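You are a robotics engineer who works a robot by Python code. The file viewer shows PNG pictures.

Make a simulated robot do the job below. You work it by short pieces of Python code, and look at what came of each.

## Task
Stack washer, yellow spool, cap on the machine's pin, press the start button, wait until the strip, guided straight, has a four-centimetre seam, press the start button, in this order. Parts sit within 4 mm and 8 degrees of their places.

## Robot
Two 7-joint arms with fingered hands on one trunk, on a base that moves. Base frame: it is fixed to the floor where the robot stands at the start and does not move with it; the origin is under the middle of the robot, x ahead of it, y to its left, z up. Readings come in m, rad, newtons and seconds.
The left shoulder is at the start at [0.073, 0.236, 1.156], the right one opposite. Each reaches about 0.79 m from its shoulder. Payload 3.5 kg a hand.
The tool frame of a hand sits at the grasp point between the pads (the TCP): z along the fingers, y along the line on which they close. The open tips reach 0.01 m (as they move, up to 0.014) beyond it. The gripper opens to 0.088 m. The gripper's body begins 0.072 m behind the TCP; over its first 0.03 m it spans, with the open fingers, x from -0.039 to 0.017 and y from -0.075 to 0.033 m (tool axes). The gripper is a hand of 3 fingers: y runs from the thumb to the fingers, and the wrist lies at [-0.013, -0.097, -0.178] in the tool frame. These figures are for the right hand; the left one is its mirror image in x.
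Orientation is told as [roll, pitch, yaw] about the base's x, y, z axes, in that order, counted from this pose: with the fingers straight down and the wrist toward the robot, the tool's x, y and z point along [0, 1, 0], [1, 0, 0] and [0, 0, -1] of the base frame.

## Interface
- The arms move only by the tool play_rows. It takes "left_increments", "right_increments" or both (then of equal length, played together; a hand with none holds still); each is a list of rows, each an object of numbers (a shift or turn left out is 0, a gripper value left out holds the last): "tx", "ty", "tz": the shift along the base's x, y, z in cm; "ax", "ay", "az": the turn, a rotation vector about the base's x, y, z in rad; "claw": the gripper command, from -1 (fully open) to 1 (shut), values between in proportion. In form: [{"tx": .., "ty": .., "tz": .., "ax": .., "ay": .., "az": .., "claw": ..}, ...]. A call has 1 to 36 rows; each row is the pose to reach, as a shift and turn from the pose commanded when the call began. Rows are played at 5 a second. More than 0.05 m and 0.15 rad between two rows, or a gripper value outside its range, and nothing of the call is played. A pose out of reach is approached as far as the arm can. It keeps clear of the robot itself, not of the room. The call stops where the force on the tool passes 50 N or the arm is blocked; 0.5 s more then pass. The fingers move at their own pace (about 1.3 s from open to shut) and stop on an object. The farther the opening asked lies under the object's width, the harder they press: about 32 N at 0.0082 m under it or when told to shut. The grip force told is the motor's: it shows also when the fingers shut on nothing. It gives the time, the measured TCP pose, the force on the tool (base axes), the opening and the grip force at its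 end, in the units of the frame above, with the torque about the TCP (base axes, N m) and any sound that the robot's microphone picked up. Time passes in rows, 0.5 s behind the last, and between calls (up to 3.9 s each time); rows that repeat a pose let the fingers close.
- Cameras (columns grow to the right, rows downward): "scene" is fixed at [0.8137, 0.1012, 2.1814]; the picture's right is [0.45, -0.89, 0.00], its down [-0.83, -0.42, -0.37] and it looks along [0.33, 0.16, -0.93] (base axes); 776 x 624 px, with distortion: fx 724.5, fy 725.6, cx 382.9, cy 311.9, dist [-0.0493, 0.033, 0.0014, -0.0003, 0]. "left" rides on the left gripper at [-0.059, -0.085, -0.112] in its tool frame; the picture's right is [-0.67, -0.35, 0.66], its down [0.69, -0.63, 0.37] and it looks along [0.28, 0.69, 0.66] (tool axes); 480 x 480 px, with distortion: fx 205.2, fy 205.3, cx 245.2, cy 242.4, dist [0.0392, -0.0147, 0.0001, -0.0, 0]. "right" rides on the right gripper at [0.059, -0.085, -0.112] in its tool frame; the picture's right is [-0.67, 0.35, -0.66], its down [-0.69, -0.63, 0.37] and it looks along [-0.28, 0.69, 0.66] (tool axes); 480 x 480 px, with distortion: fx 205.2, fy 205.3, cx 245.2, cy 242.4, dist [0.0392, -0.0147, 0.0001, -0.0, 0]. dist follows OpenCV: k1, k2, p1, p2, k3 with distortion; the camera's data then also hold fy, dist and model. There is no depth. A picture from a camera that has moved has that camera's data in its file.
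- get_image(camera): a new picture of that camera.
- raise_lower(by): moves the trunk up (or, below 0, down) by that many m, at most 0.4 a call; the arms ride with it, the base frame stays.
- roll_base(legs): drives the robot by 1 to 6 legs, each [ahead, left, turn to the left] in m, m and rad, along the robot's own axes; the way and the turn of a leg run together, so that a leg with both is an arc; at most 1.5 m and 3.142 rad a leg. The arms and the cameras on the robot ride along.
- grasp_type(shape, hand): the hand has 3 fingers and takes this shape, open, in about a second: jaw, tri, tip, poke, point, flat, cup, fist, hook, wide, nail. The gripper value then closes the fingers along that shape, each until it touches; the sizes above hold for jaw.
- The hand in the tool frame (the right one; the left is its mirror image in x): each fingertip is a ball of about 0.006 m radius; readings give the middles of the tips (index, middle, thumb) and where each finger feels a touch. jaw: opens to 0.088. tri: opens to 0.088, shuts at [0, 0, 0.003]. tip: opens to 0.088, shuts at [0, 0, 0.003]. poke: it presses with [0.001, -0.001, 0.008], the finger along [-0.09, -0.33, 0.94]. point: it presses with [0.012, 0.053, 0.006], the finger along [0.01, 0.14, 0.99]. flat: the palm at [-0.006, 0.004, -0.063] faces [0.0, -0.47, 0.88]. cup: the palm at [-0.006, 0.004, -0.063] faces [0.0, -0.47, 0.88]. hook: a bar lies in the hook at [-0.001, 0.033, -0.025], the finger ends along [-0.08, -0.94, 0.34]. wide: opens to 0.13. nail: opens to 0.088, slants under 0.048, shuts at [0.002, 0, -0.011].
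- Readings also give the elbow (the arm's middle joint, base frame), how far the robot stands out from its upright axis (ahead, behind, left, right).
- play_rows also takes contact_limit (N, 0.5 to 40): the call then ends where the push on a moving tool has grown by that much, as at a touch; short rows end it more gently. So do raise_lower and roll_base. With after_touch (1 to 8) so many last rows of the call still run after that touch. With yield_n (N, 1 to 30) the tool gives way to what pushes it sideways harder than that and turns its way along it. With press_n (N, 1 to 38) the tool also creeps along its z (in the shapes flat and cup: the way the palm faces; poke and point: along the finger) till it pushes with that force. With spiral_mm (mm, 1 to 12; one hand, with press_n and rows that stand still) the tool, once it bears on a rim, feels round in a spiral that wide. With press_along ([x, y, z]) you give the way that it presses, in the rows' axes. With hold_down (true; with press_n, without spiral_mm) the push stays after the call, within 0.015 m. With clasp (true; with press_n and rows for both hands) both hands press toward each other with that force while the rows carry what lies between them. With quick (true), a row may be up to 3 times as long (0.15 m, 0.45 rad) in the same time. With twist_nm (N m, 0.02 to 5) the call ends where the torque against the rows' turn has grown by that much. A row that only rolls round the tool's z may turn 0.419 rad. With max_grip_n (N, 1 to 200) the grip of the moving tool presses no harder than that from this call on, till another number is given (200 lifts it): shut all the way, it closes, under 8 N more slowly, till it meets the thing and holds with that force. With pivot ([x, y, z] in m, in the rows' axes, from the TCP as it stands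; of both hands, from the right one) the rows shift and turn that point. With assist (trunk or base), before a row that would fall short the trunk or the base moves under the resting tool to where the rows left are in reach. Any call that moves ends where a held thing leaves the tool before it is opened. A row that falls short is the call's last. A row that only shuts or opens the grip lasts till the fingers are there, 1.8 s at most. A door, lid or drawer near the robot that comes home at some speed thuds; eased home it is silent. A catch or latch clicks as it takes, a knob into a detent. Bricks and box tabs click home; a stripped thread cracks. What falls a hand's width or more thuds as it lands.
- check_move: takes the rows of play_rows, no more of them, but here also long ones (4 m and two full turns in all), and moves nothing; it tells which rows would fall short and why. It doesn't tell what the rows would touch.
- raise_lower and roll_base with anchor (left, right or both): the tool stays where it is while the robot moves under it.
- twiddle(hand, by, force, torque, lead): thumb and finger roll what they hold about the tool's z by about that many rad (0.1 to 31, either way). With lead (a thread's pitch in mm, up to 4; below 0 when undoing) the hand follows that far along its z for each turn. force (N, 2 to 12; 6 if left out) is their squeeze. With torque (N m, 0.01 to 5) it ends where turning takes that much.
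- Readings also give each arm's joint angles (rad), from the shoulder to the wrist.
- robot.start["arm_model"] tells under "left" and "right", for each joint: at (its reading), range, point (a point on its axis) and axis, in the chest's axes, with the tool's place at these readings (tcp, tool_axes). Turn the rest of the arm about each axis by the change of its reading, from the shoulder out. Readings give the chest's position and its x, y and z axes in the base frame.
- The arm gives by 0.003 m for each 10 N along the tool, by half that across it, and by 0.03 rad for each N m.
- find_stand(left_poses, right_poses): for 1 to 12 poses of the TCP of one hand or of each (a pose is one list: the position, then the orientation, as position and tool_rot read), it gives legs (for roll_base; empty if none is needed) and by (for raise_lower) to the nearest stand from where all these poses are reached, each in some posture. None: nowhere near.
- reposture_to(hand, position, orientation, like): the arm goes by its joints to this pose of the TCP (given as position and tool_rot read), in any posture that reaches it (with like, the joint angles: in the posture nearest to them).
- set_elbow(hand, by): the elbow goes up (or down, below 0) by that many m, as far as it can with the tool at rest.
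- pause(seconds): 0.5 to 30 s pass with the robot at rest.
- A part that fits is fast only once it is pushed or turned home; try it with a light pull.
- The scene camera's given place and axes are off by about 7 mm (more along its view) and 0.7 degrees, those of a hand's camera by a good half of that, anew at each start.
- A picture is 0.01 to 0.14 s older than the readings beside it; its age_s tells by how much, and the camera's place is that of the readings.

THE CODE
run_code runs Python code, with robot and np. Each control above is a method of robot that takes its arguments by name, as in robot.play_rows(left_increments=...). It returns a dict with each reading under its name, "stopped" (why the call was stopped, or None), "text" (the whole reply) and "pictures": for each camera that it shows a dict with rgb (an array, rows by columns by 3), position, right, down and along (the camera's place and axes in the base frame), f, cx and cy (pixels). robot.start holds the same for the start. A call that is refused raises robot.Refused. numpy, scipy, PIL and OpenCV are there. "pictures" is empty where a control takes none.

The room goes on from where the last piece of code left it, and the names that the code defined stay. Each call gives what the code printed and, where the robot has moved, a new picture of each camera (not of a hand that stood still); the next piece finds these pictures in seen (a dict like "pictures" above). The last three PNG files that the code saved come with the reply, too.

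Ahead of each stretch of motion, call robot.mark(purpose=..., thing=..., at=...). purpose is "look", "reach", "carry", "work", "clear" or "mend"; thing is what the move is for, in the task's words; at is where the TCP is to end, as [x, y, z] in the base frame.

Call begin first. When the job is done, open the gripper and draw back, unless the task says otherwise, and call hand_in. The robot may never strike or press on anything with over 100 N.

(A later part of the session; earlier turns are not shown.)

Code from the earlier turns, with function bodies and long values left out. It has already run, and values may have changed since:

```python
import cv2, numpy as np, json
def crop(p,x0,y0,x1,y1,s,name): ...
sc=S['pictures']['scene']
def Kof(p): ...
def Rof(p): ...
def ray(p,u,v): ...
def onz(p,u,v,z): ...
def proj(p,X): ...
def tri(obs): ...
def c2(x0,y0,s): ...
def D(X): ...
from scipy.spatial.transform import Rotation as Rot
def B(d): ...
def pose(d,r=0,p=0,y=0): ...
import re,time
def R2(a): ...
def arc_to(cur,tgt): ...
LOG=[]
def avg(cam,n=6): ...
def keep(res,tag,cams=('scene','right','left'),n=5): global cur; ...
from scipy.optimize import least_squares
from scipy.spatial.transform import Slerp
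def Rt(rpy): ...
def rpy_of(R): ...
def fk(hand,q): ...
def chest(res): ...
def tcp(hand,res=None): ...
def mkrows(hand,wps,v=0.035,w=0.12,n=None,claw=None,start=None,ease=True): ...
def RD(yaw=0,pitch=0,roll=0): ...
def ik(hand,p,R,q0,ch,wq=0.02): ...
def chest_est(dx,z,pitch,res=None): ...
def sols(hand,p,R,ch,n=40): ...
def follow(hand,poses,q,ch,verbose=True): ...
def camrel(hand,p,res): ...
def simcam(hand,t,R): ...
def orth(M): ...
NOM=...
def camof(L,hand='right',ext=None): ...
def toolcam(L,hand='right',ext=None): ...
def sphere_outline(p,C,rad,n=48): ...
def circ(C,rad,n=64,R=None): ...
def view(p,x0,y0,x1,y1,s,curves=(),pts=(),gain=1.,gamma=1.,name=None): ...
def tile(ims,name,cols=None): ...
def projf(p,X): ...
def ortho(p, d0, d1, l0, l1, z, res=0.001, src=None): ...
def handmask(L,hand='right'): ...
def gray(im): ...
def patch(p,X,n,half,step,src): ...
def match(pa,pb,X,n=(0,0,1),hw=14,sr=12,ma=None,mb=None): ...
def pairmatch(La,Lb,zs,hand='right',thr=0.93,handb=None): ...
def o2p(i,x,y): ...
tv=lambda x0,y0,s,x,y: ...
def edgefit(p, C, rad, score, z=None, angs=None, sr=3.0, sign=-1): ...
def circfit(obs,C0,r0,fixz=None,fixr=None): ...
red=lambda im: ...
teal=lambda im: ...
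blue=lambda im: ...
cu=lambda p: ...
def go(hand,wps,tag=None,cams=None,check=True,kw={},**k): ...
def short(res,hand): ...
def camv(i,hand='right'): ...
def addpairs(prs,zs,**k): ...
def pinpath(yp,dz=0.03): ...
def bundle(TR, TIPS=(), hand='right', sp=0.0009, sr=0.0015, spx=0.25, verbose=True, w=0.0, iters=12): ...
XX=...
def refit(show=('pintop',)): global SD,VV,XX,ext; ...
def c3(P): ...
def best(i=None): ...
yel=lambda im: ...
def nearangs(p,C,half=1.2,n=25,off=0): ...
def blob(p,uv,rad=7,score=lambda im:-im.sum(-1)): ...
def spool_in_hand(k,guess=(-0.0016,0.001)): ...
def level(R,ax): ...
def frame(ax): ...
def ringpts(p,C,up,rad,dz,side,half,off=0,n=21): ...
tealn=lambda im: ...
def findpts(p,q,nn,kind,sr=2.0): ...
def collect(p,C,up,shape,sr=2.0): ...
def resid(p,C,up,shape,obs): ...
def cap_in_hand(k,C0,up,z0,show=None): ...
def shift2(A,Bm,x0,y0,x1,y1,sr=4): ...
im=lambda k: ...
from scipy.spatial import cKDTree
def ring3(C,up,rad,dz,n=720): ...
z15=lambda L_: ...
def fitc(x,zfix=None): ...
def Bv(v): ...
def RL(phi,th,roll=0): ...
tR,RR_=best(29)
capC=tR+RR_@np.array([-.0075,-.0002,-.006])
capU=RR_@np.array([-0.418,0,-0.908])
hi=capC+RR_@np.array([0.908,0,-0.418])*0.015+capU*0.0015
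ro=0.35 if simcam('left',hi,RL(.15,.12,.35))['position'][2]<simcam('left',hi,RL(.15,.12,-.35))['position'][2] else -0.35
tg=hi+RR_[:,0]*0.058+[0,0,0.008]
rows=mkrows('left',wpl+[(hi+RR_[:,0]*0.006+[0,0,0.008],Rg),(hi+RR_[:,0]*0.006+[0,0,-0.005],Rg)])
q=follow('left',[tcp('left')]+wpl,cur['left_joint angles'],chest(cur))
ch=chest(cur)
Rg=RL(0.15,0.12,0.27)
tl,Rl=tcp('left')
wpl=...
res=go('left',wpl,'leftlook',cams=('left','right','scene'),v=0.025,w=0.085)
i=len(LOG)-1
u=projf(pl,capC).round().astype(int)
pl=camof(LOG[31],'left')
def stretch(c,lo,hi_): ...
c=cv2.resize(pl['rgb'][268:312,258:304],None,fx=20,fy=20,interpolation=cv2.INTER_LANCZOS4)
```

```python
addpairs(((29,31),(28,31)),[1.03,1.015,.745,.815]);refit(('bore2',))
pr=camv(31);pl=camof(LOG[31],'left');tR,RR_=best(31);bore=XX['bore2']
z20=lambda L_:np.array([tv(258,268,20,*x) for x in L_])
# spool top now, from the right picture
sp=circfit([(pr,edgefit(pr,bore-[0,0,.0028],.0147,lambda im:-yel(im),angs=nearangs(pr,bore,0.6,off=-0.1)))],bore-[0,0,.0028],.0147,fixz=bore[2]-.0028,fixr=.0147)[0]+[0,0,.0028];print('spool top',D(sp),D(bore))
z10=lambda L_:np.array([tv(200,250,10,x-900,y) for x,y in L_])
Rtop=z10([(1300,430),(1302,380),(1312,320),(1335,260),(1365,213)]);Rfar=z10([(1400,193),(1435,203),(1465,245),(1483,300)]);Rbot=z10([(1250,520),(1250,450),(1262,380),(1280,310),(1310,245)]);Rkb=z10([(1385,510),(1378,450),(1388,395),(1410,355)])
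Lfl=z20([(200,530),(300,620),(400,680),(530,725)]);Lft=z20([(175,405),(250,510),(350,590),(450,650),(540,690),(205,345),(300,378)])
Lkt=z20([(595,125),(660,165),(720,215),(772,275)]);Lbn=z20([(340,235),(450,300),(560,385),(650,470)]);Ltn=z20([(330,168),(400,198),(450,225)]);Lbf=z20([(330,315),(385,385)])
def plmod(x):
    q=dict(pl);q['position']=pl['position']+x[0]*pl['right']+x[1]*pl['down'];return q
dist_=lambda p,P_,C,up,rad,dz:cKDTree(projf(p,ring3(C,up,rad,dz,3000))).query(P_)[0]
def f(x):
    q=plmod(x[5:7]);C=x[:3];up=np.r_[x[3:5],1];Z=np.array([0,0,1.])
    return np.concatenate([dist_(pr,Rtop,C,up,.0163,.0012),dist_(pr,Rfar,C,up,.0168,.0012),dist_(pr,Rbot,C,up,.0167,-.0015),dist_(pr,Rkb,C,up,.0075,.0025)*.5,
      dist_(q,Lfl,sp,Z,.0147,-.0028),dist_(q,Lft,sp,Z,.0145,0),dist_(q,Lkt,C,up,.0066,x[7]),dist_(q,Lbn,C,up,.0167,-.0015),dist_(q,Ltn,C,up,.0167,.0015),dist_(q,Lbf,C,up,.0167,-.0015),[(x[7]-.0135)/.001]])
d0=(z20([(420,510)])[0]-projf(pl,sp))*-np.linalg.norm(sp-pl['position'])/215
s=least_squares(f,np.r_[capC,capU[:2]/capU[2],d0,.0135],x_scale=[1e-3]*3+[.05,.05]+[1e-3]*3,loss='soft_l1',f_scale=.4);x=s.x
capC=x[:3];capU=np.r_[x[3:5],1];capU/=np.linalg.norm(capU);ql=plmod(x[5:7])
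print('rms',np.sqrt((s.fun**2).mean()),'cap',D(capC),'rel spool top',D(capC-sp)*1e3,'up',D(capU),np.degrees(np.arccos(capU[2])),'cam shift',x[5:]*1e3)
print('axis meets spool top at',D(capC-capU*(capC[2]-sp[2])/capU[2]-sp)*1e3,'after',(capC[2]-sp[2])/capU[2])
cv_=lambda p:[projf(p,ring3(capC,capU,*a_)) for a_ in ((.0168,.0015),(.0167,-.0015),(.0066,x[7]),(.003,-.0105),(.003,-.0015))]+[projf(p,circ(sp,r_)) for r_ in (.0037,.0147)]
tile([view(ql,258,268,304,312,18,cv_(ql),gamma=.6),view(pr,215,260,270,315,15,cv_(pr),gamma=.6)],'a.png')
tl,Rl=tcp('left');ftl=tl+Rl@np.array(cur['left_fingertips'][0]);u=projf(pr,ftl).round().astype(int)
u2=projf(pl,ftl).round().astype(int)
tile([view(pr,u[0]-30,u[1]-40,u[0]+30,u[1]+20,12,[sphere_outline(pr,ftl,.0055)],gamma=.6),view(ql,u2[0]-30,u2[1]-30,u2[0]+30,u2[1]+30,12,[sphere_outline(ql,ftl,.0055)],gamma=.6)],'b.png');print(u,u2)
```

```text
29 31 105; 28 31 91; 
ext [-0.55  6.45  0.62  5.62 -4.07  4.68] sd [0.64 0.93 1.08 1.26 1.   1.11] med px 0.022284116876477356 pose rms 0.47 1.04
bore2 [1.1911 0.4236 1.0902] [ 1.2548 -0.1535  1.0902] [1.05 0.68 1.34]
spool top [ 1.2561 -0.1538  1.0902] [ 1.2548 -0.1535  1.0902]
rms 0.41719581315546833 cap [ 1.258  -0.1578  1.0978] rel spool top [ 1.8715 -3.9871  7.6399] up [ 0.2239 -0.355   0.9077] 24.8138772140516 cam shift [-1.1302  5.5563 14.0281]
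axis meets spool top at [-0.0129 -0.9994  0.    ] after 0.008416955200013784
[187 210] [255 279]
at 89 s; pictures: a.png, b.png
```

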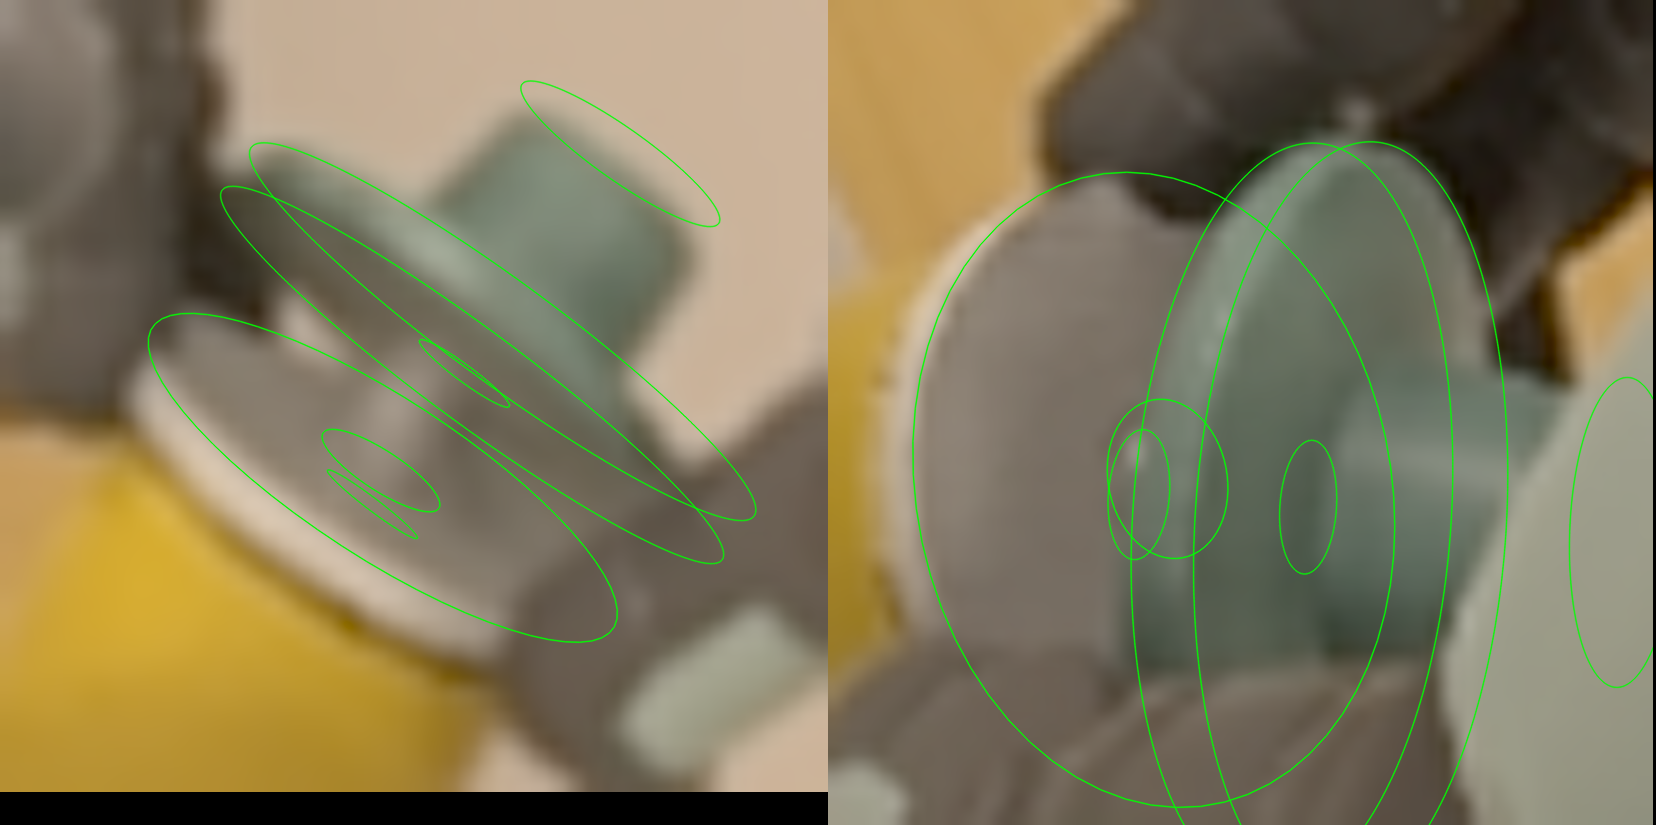

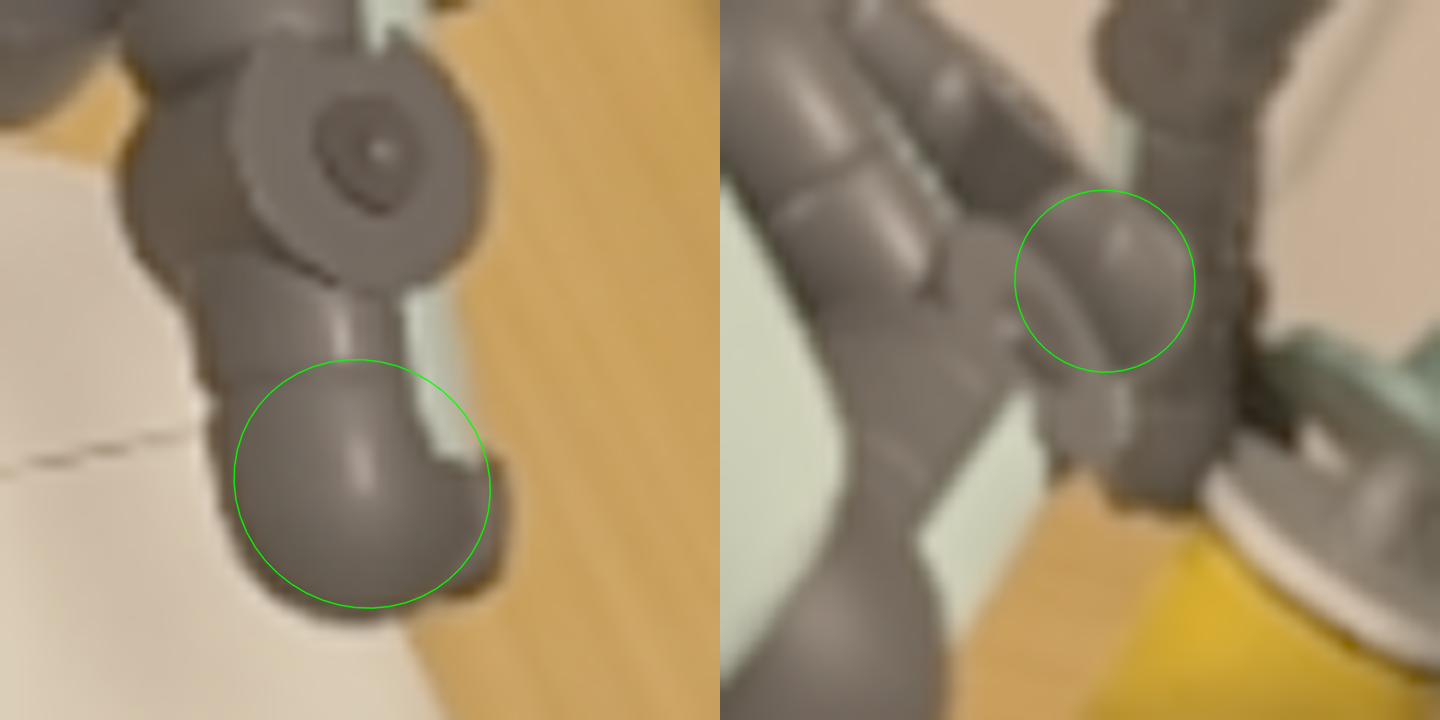

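```python
sdir=-capU*[1,1,0];sdir/=np.linalg.norm(sdir)
def bestL(i=None):
    i=len(LOG)-1 if i is None else i
    t,R=tcp('left',LOG[i]['res']);return t+0.45*(LOG[i]['pics']['left']['position']-camof(LOG[i],'left',NOM['left'])['position']),R
tl,Rl=bestL();ballL=np.array([-0.002,0.0005,0.0028])
# the right camera saw the tip 0.6 px left and 0.7 px lower than told: under 0.5 mm
print(D(tl+Rl@ballL),D(ftl))
pos=lambda s_,z_:sp+sdir*s_/1000+[0,0,z_/1000]-Rl@ballL
res=go('left',[(pos(25,26),Rl),(pos(7,24.5),Rl)],'abovecap',cams=('left','right','scene'),v=0.009,start=(tl,Rl),kw=dict(contact_limit=2));i=len(LOG)-1
addpairs(((31,i),(29,i)),[1.03,1.015,.745,.815]);refit(())
def look2(i):
    pr=camv(i);pl_=camof(LOG[i],'left');pl_['position']=pl_['position']+x[5]*pl_['right']+x[6]*pl_['down']
    tl,Rl=bestL(i);bl=tl+Rl@ballL;d_=bl-sp;print('ball s,side,z',d_@sdir*1e3,np.cross(sdir,d_)[2]*1e3,d_[2]*1e3)
    u=projf(pl_,sp+[0,0,.008]).round().astype(int)
    cv2_=lambda p:[sphere_outline(p,bl,.0055),projf(p,circ(sp,.0147))]
    tile([view(pl_,u[0]-38,u[1]-38,u[0]+38,u[1]+38,11,cv2_(pl_),gamma=.6),view(pr,205,245,281,321,11,cv2_(pr),gamma=.6)],'a.png')
look2(i)
```

```text
[ 1.2312 -0.0954  1.1137] [ 1.2312 -0.0949  1.1137]
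t 91.5 stopped None D [ 1.2511 -0.1476  1.1151] rot [-1.442, -0.268, 0.576] F [-0.3, -1.1, 0.7] M [0.01, 0.0, 0.03] w 0.0 gf 0.0
    left_fingertips: [[-0.0024, 0.0002, 0.0024], [0.0081, -0.0029, -0.0386], [-0.0053, -0.0032, -0.0353]]
    left_joint angles: [1.892, 0.628, -0.442, 1.389, 2.253, -0.993, 1.051]
    left_elbow: [0.8056, 0.4558, 0.9093]
    left joints allow a turn about the tool's z of: [1.396, -1.571]
9 rows; err mm [ 0.4 -2.9  2.1] view 32
31 32 50; 29 32 95; 
ext [-0.55  6.47  0.63  5.62 -4.07  4.64] sd [0.64 0.93 1.08 1.26 1.   1.11] med px 0.022056949531830128 pose rms 0.46 1.03
ball s,side,z 5.990440858435872 1.7510708189480582 25.98395803698206
at 91 s; pictures: scene, left, a.png
```

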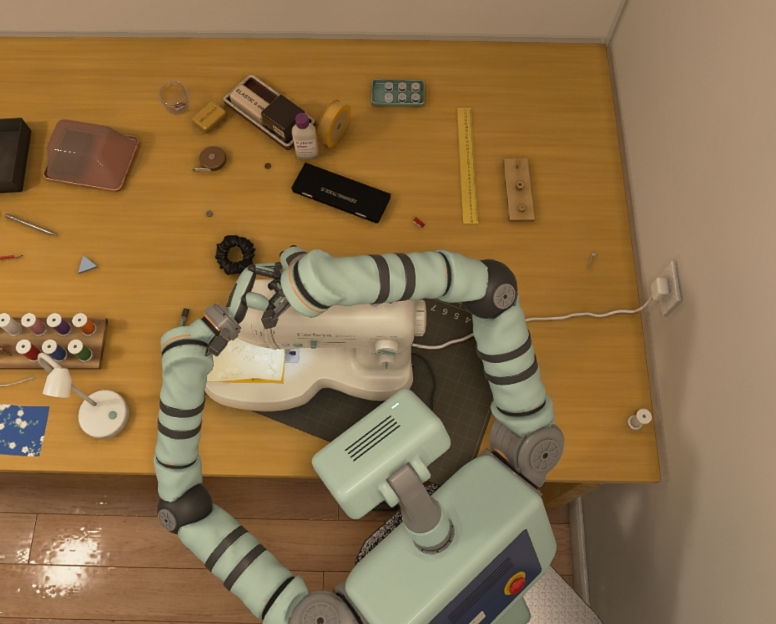

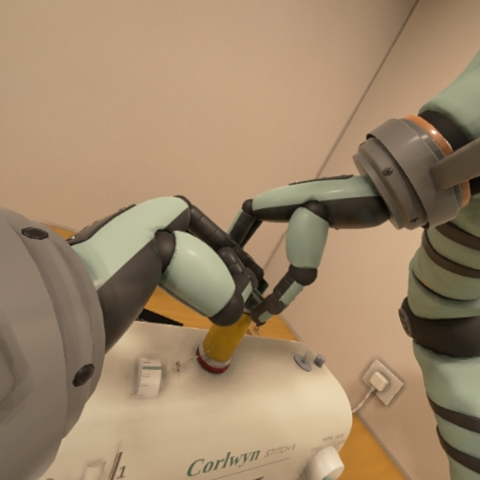

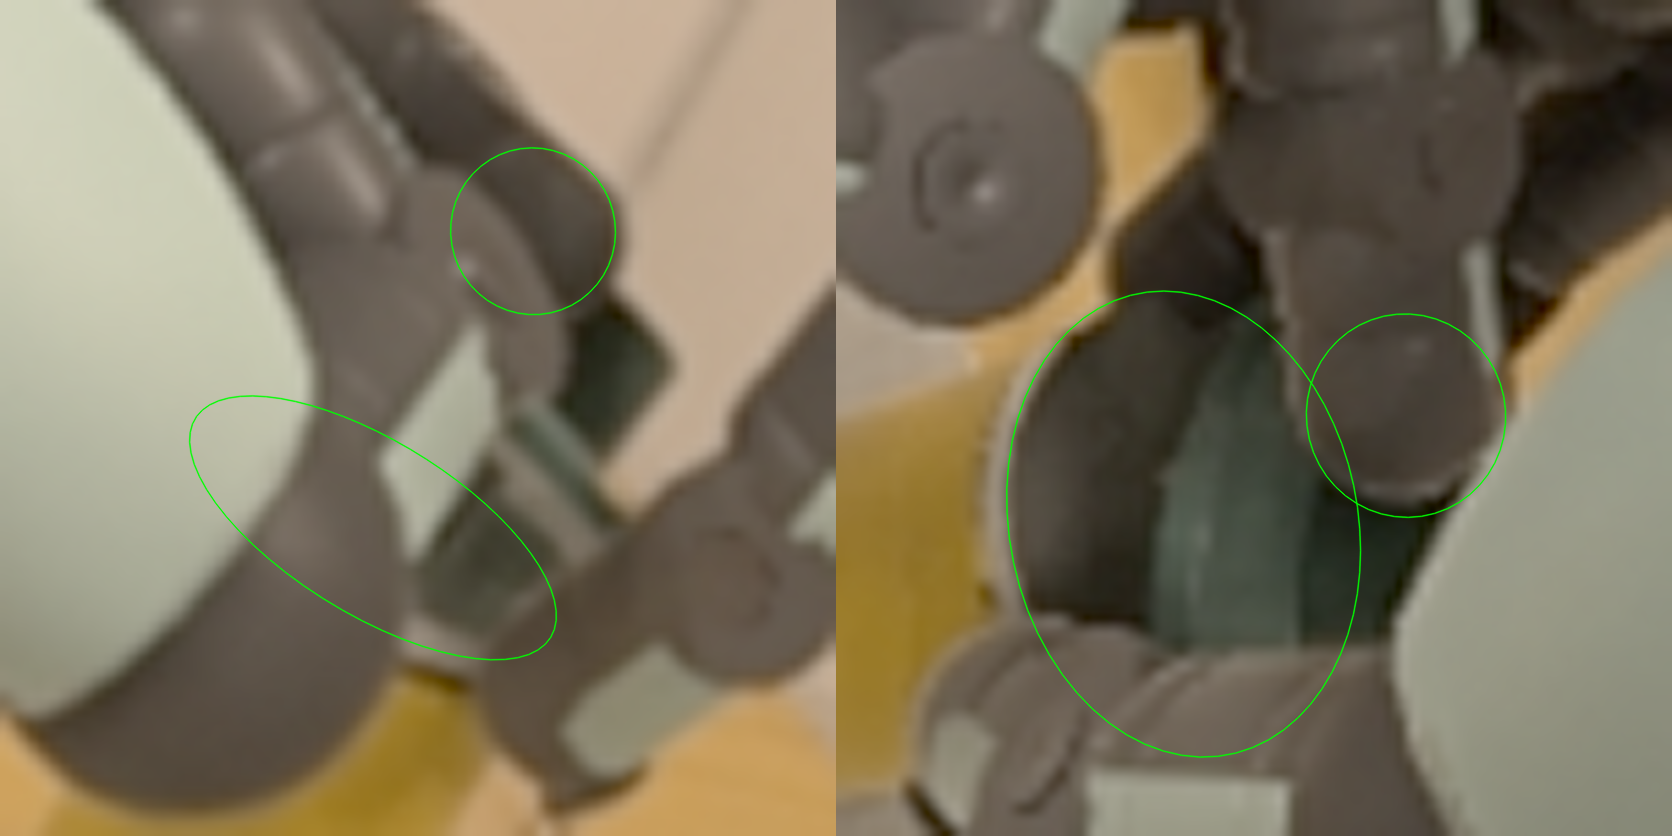

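```python
side=np.cross([0,0,1.],sdir)
def lrow(ds,dside,dz):
    d=(sdir*ds+side*dside+np.array([0,0,dz]))/10;return dict(tx=float(d[0]),ty=float(d[1]),tz=float(d[2]))
res=robot.play_rows(left_increments=[lrow(0,-.5,-2),lrow(0,-1.2,-3.5),lrow(0,-1.2,-4.3)],contact_limit=2);keep(res,'touchcap',('left','right','scene'));short(res,'left')
i=len(LOG)-1;addpairs(((32,i),(31,i)),[1.03,1.015,.745,.815]);refit(());look2(i)
print(shift2(im(32),im(i),231,290,243,302))
```

```text
t 92.2 stopped None D [ 1.251  -0.1447  1.1098] rot [-1.441, -0.269, 0.579] F [0.9, 0.4, 0.0] M [0.04, 0.0, -0.01] w 0.0 gf 0.1
    left_fingertips: [[-0.0024, 0.0002, 0.0024], [0.0081, -0.0029, -0.0386], [-0.0053, -0.0032, -0.0353]]
    left_joint angles: [1.88, 0.627, -0.44, 1.393, 2.253, -0.991, 1.042]
    left_elbow: [0.8027, 0.4566, 0.9059]
    left joints allow a turn about the tool's z of: [1.396, -1.571]
32 33 7; 31 33 42; 
ext [-0.55  6.48  0.65  5.63 -4.08  4.62] sd [0.64 0.93 1.08 1.26 0.99 1.11] med px 0.021763253925882964 pose rms 0.46 1.01
ball s,side,z 7.8915561272820245 -0.3651964769372132 21.08678401407382
(array([-1.625, -0.375]), 0.944)
at 92 s; pictures: scene, left, a.png
```

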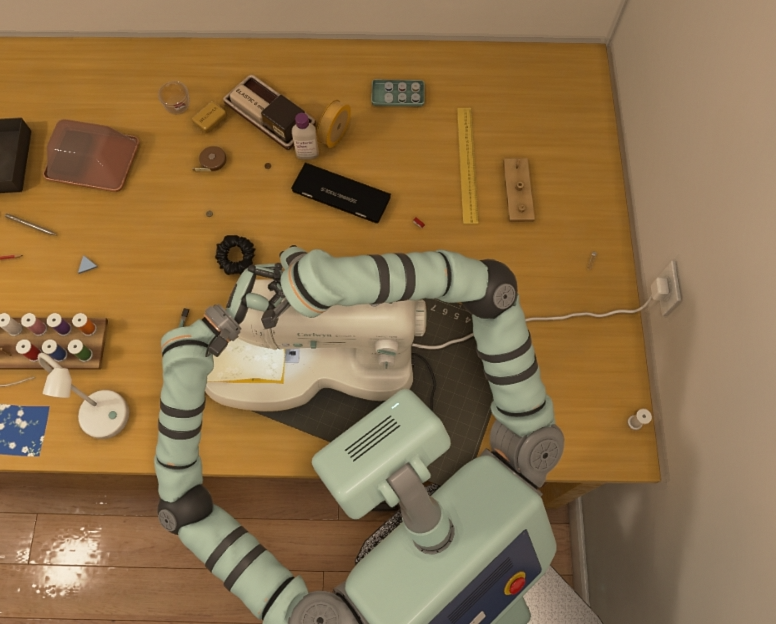

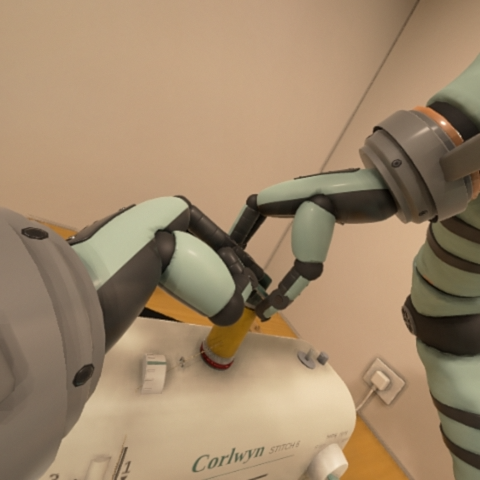

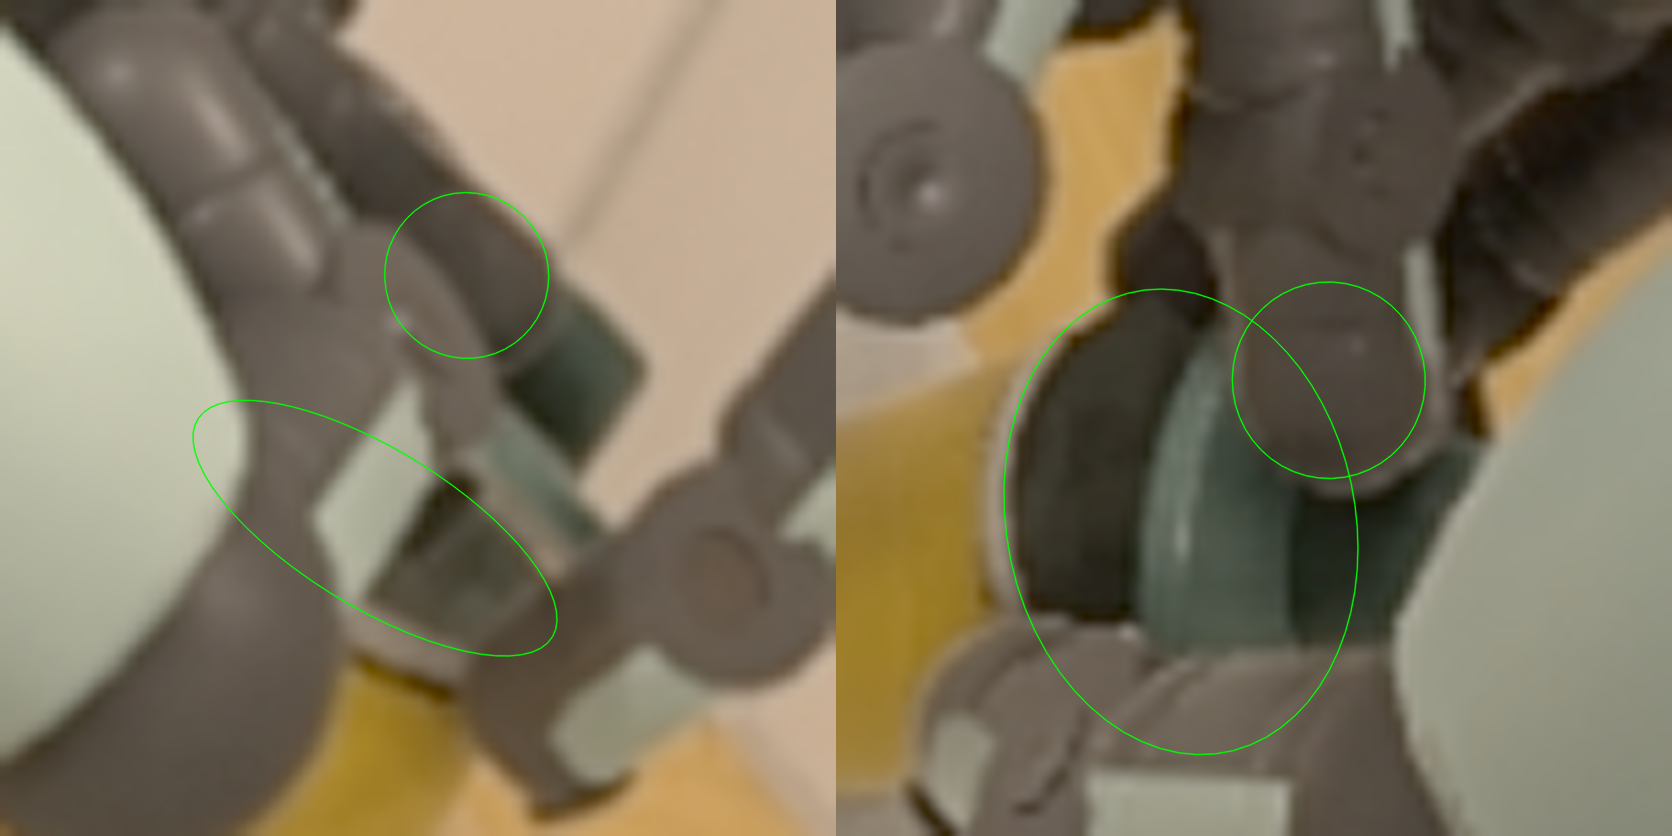

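```python
res=robot.play_rows(right_increments=[dict(claw=c_) for c_ in (0.42,0.34,0.26,0.18)]);keep(res,'loosen',('left','right','scene'));short(res,'right')
i=len(LOG)-1;addpairs(((33,i),(31,i)),[1.03,1.015,.745,.815]);refit(());look2(i)
```

```text
t 94.7 stopped None D [ 1.2545 -0.1506  1.0921] rot [-0.032, 0.044, 0.866] F [0.0, -0.9, 0.1] M [0.0, 0.01, -0.02] w 0.0358 gf 0.1
    right_mean force: [-0.26, -0.18, 0.35]
    right_fingertips: [[0.005, 0.0247, 0.0032], [-0.0099, 0.0235, 0.0025], [0.0, -0.0249, 0.0022]]
    right_joint angles: [2.855, 0.883, -1.52, 1.274, -2.334, 2.354, -2.805]
    right_elbow: [1.2904, 0.1455, 1.1476]
    right joints allow a turn about the tool's z of: [0.524, -0.524]
33 34 68; 31 34 53; 
ext [-0.54  6.46  0.64  5.63 -4.08  4.63] sd [0.64 0.93 1.08 1.26 0.99 1.11] med px 0.0213812214991691 pose rms 0.45 1.0
ball s,side,z 7.483583847691223 -0.3444328548258082 20.736260130268747
at 95 s; pictures: scene, right, a.png
```

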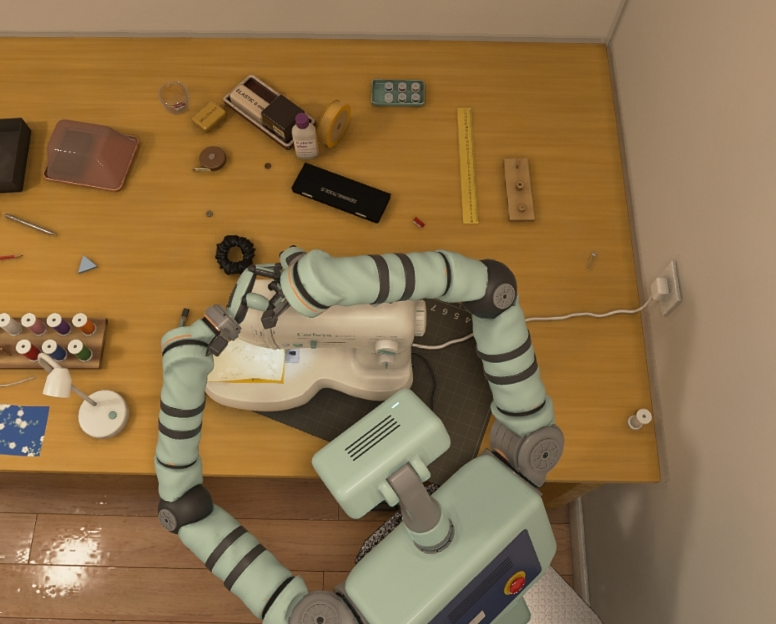

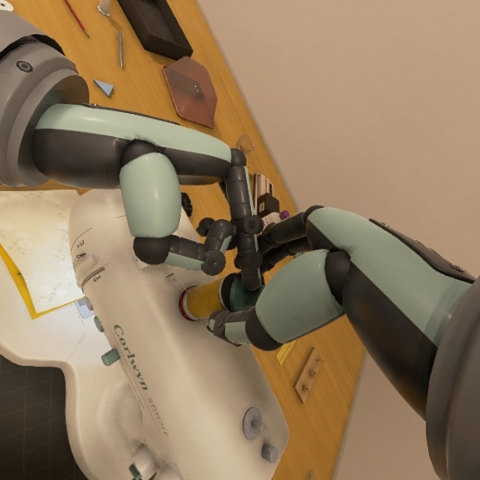

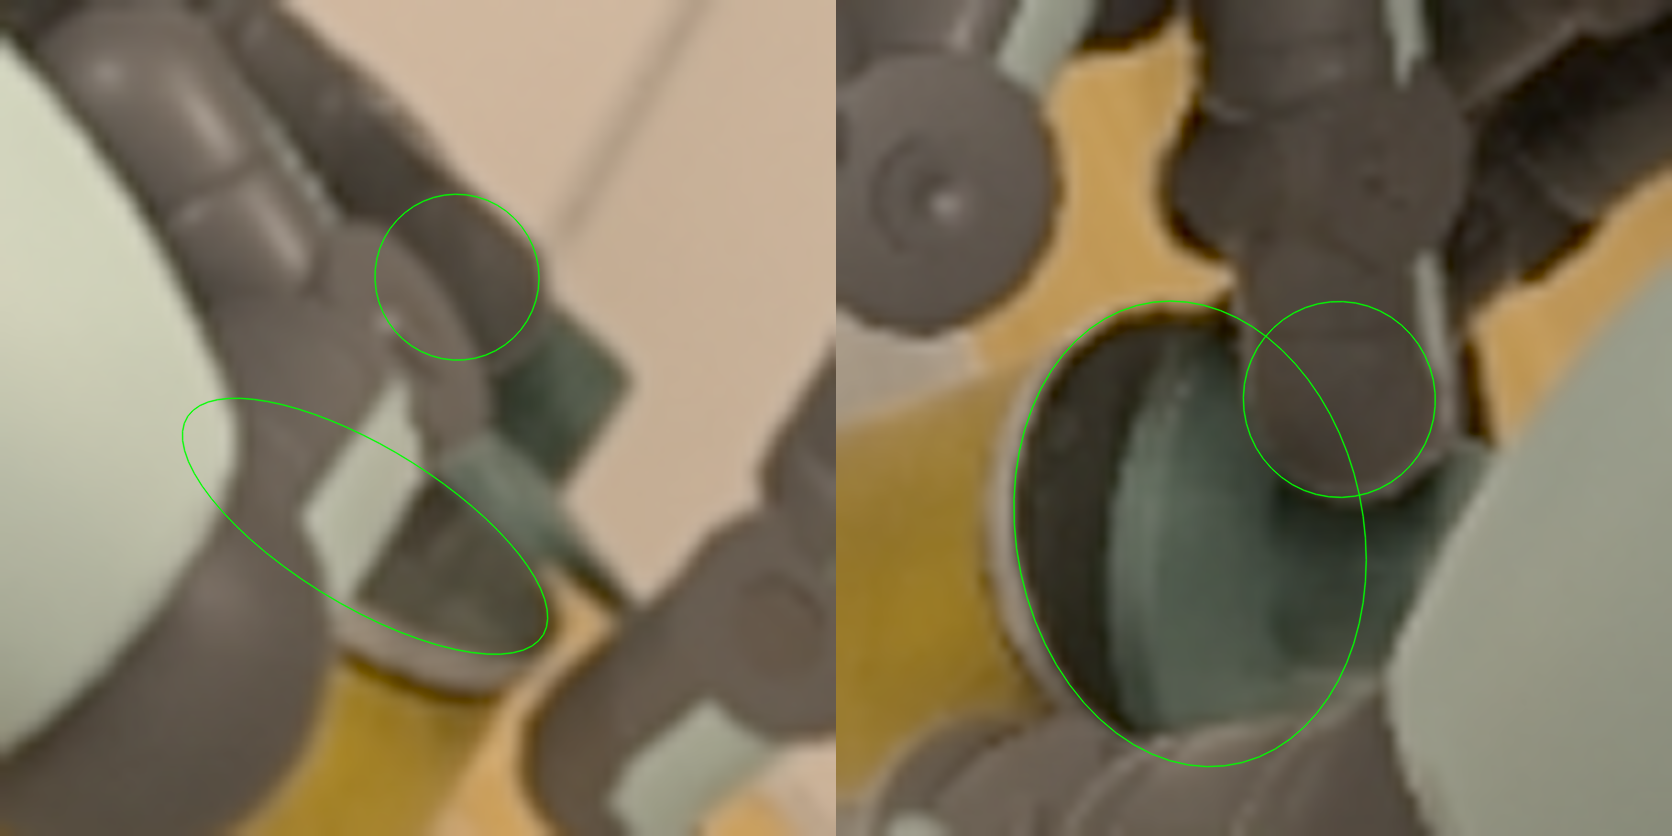

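```python
res=robot.play_rows(left_increments=[lrow(1.8,0,-1),lrow(3.5,0,-2.3),lrow(5,0,-3.7),lrow(6.2,0,-5.2)],contact_limit=2.5);keep(res,'right1',('left','right','scene'));short(res,'left')
i=len(LOG)-1;addpairs(((34,i),(31,i)),[1.03,1.015,.745,.815]);refit(());look2(i)
```

```text
t 95.8 stopped None D [ 1.2487 -0.1403  1.1048] rot [-1.441, -0.268, 0.577] F [-0.1, 0.3, 0.5] M [-0.02, 0.03, 0.04] w 0.0 gf 0.0
    left_fingertips: [[-0.0024, 0.0002, 0.0024], [0.0081, -0.0029, -0.0386], [-0.0053, -0.0032, -0.0353]]
    left_joint angles: [1.861, 0.639, -0.433, 1.41, 2.258, -0.997, 1.038]
    left_elbow: [0.7969, 0.4587, 0.9011]
    left joints allow a turn about the tool's z of: [1.571, -1.571]
34 35 36; 31 35 60; 
ext [-0.54  6.46  0.66  5.63 -4.09  4.63] sd [0.64 0.93 1.08 1.26 0.99 1.11] med px 0.021174380896823664 pose rms 0.44 0.98
ball s,side,z 12.82456377119952 0.8711084868912675 15.90613775625882
at 96 s; pictures: scene, left, a.png
```

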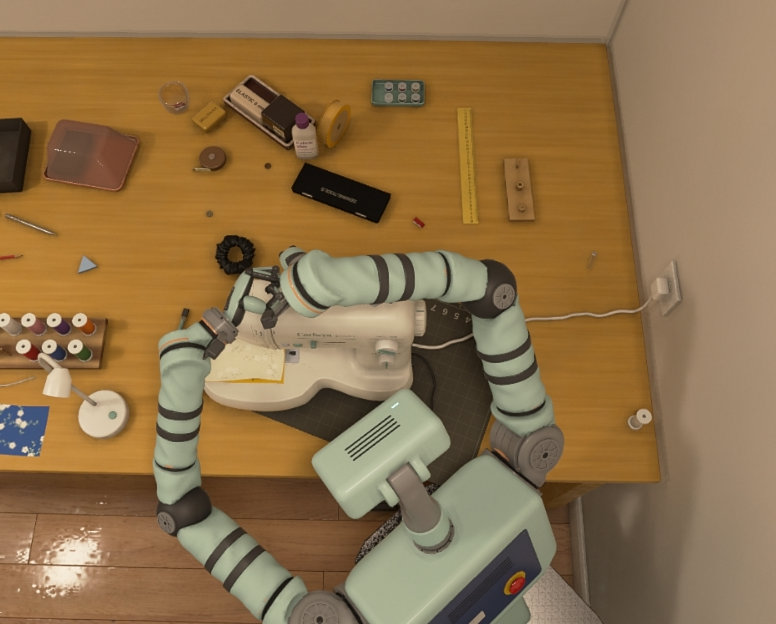

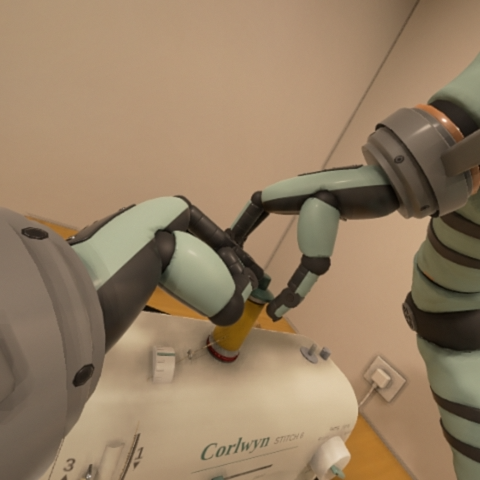

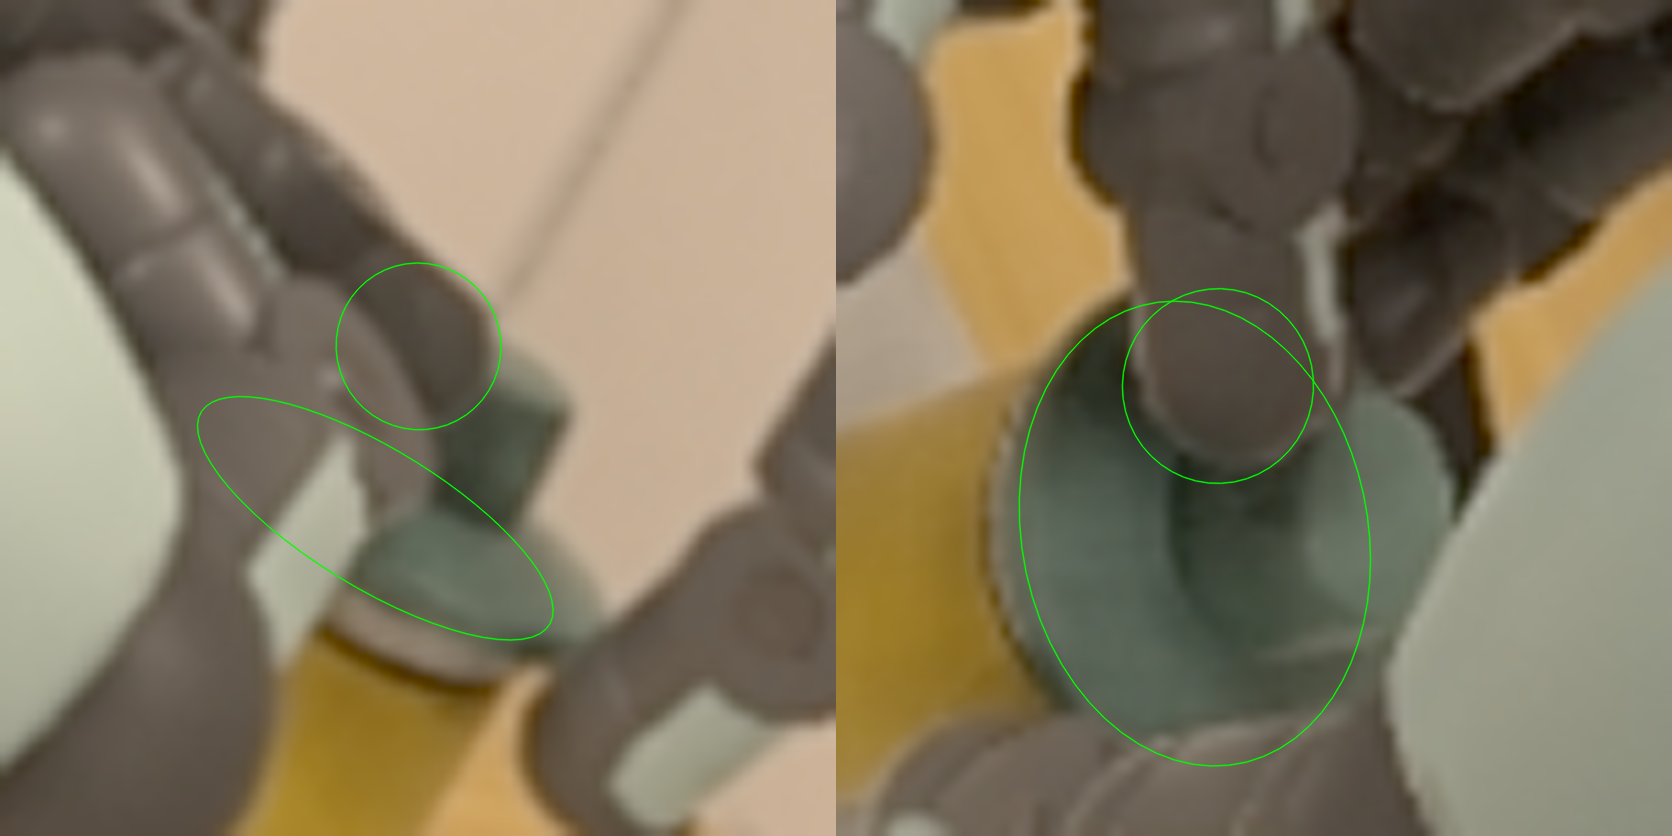

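```python
tl,Rl=bestL();tg2=tl+sdir*0.06+[0,0,0.004]
robot.mark(purpose='clear',thing='cap',at=[float(v) for v in tg2])
res=go('left',[(tl+sdir*0.012+[0,0,0.004],Rl),(tg2,Rl)],'leftback',cams=('left','right'),v=0.02,start=(tl,Rl))
# right hand straight up, opening on the way; timing of the calls is noted for the sewing
r1=robot.play_rows(right_increments=[dict(tz=0.6,claw=0.05),dict(tz=1.8,claw=0.05),dict(tz=3.2,claw=0.05),dict(tz=4.0,claw=-1)])
w0=time.time();g=robot.get_image(camera='right');w1=time.time()
print(r1['time'],r1['right_grip_width'],{k:v for k,v in g.items() if k!='pictures'},g['pictures']['right']['age_s'],w1-w0)
time.sleep(1.0);g2=robot.get_image(camera='right');print({k:v for k,v in g2.items() if k!='pictures'})
tile([view(q,170,200,300,400,4) for q in (r1['pictures']['right'],g['pictures']['right'],g2['pictures']['right'])],'b.png')
keep(r1,'rightup');short(r1,'right');i=len(LOG)-1
pl_=camof(LOG[i],'left');u=projf(pl_,sp-[0,0,.02]).round().astype(int)
view(pl_,u[0]-45,u[1]-50,u[0]+45,u[1]+45,10,gamma=.7,name='a.png');
```

```text
t 97.2 stopped None D [ 1.2163 -0.09    1.1084] rot [-1.443, -0.268, 0.579] F [-0.7, -0.6, 0.0] M [0.01, 0.0, -0.01] w 0.0 gf 0.0
    left_fingertips: [[-0.0024, 0.0002, 0.0024], [0.0081, -0.0029, -0.0386], [-0.0053, -0.0032, -0.0353]]
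    left_joint angles: [1.808, 0.733, -0.351, 1.41, 2.384, -1.115, 1.025]
    left_elbow: [0.7666, 0.4605, 0.8948]
    left joints allow a turn about the tool's z of: [1.571, -1.396]
5 rows; err mm [ 0.3 -0.3 -0. ] view 36
98.4 0.0799 {'stopped': None, 'text': 'taken', 'taken': ''} 0.128 1.088197946548462
{'stopped': None, 'text': 'taken', 'taken': ''}
Traceback (most recent call last):
  File "code66", line 10, in <module>
    tile([view(q,170,200,300,400,4) for q in (r1['pictures']['right'],g['pictures']['right'],g2['pictures']['right'])],'b.png')
                                              ~~~~~~~~~~~~~~^^^^^^^^^
KeyError: 'right'
at 99 s; pictures: scene, right, left
```

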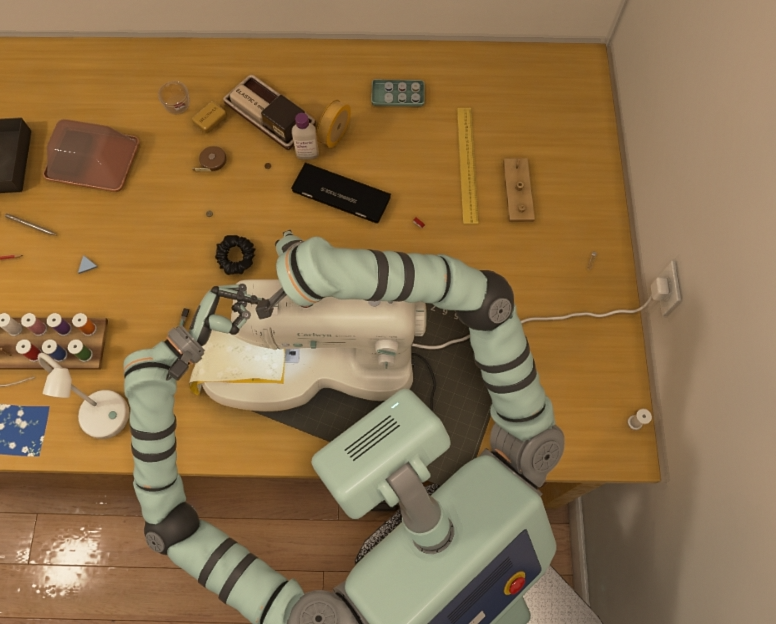

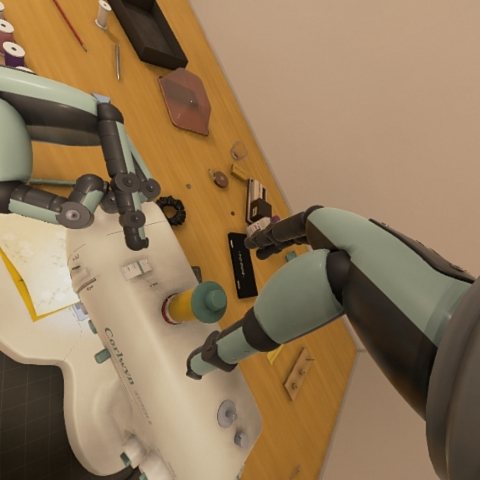

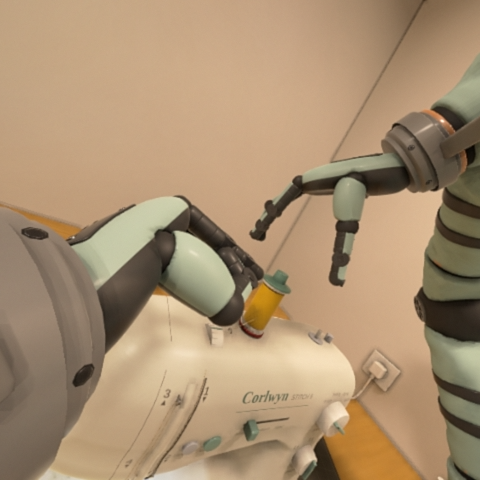

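```python
print(r1['pictures'].keys(),g['pictures']['right']['age_s'],g2['pictures']['right']['age_s'])
keep(r1,'rightup');short(r1,'right');i=len(LOG)-1
tile([view(q,170,200,300,400,4) for q in (g['pictures']['right'],g2['pictures']['right'],LOG[i]['pics']['right'])],'b.png')
pl_=camof(LOG[i],'left');pl_['position']=pl_['position']+x[5]*pl_['right']+x[6]*pl_['down'];u=projf(pl_,sp-[0,0,.02]).round().astype(int)
addpairs(((26,i),(29,i)),[1.03,1.015,.745,.815]);refit(());pr=camv(i);bore=XX['bore2']
cv3=lambda p:[projf(p,circ(bore+[0,0,dz],r_)) for dz,r_ in ((0,.0168),(.003,.0168),(.015,.0066))]
u2=projf(pr,bore-[0,0,.02]).round().astype(int)
tile([view(pl_,u[0]-40,u[1]-45,u[0]+40,u[1]+40,10,cv3(pl_),gamma=.7),view(pr,u2[0]-40,u2[1]-45,u2[0]+45,u2[1]+40,10,cv3(pr),gamma=.7)],'a.png')
```

```text
dict_keys([]) 0.128 0.129
t 98.4 stopped None D [ 1.2546 -0.1494  1.1311] rot [-0.033, 0.048, 0.866] F [0.5, 0.2, -0.4] M [-0.04, -0.01, -0.03] w 0.0799 gf 0.0
    right_fingertips: [[0.0051, 0.0458, 0.0035], [-0.0098, 0.0471, 0.0025], [0.0002, -0.0476, 0.0024]]
    right_joint angles: [2.941, 0.808, -1.595, 1.077, -2.313, 2.384, -2.951]
    right_elbow: [1.2663, 0.1407, 1.1632]
    right joints allow a turn about the tool's z of: [0.349, -0.175]
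26 37 119; 29 37 97; 
ext [-0.55  6.51  0.71  5.65 -4.01  4.61] sd [0.63 0.93 1.08 1.26 0.99 1.1 ] med px 0.021541110611764225 pose rms 0.44 1.01
at 99 s; pictures: b.png, a.png
```

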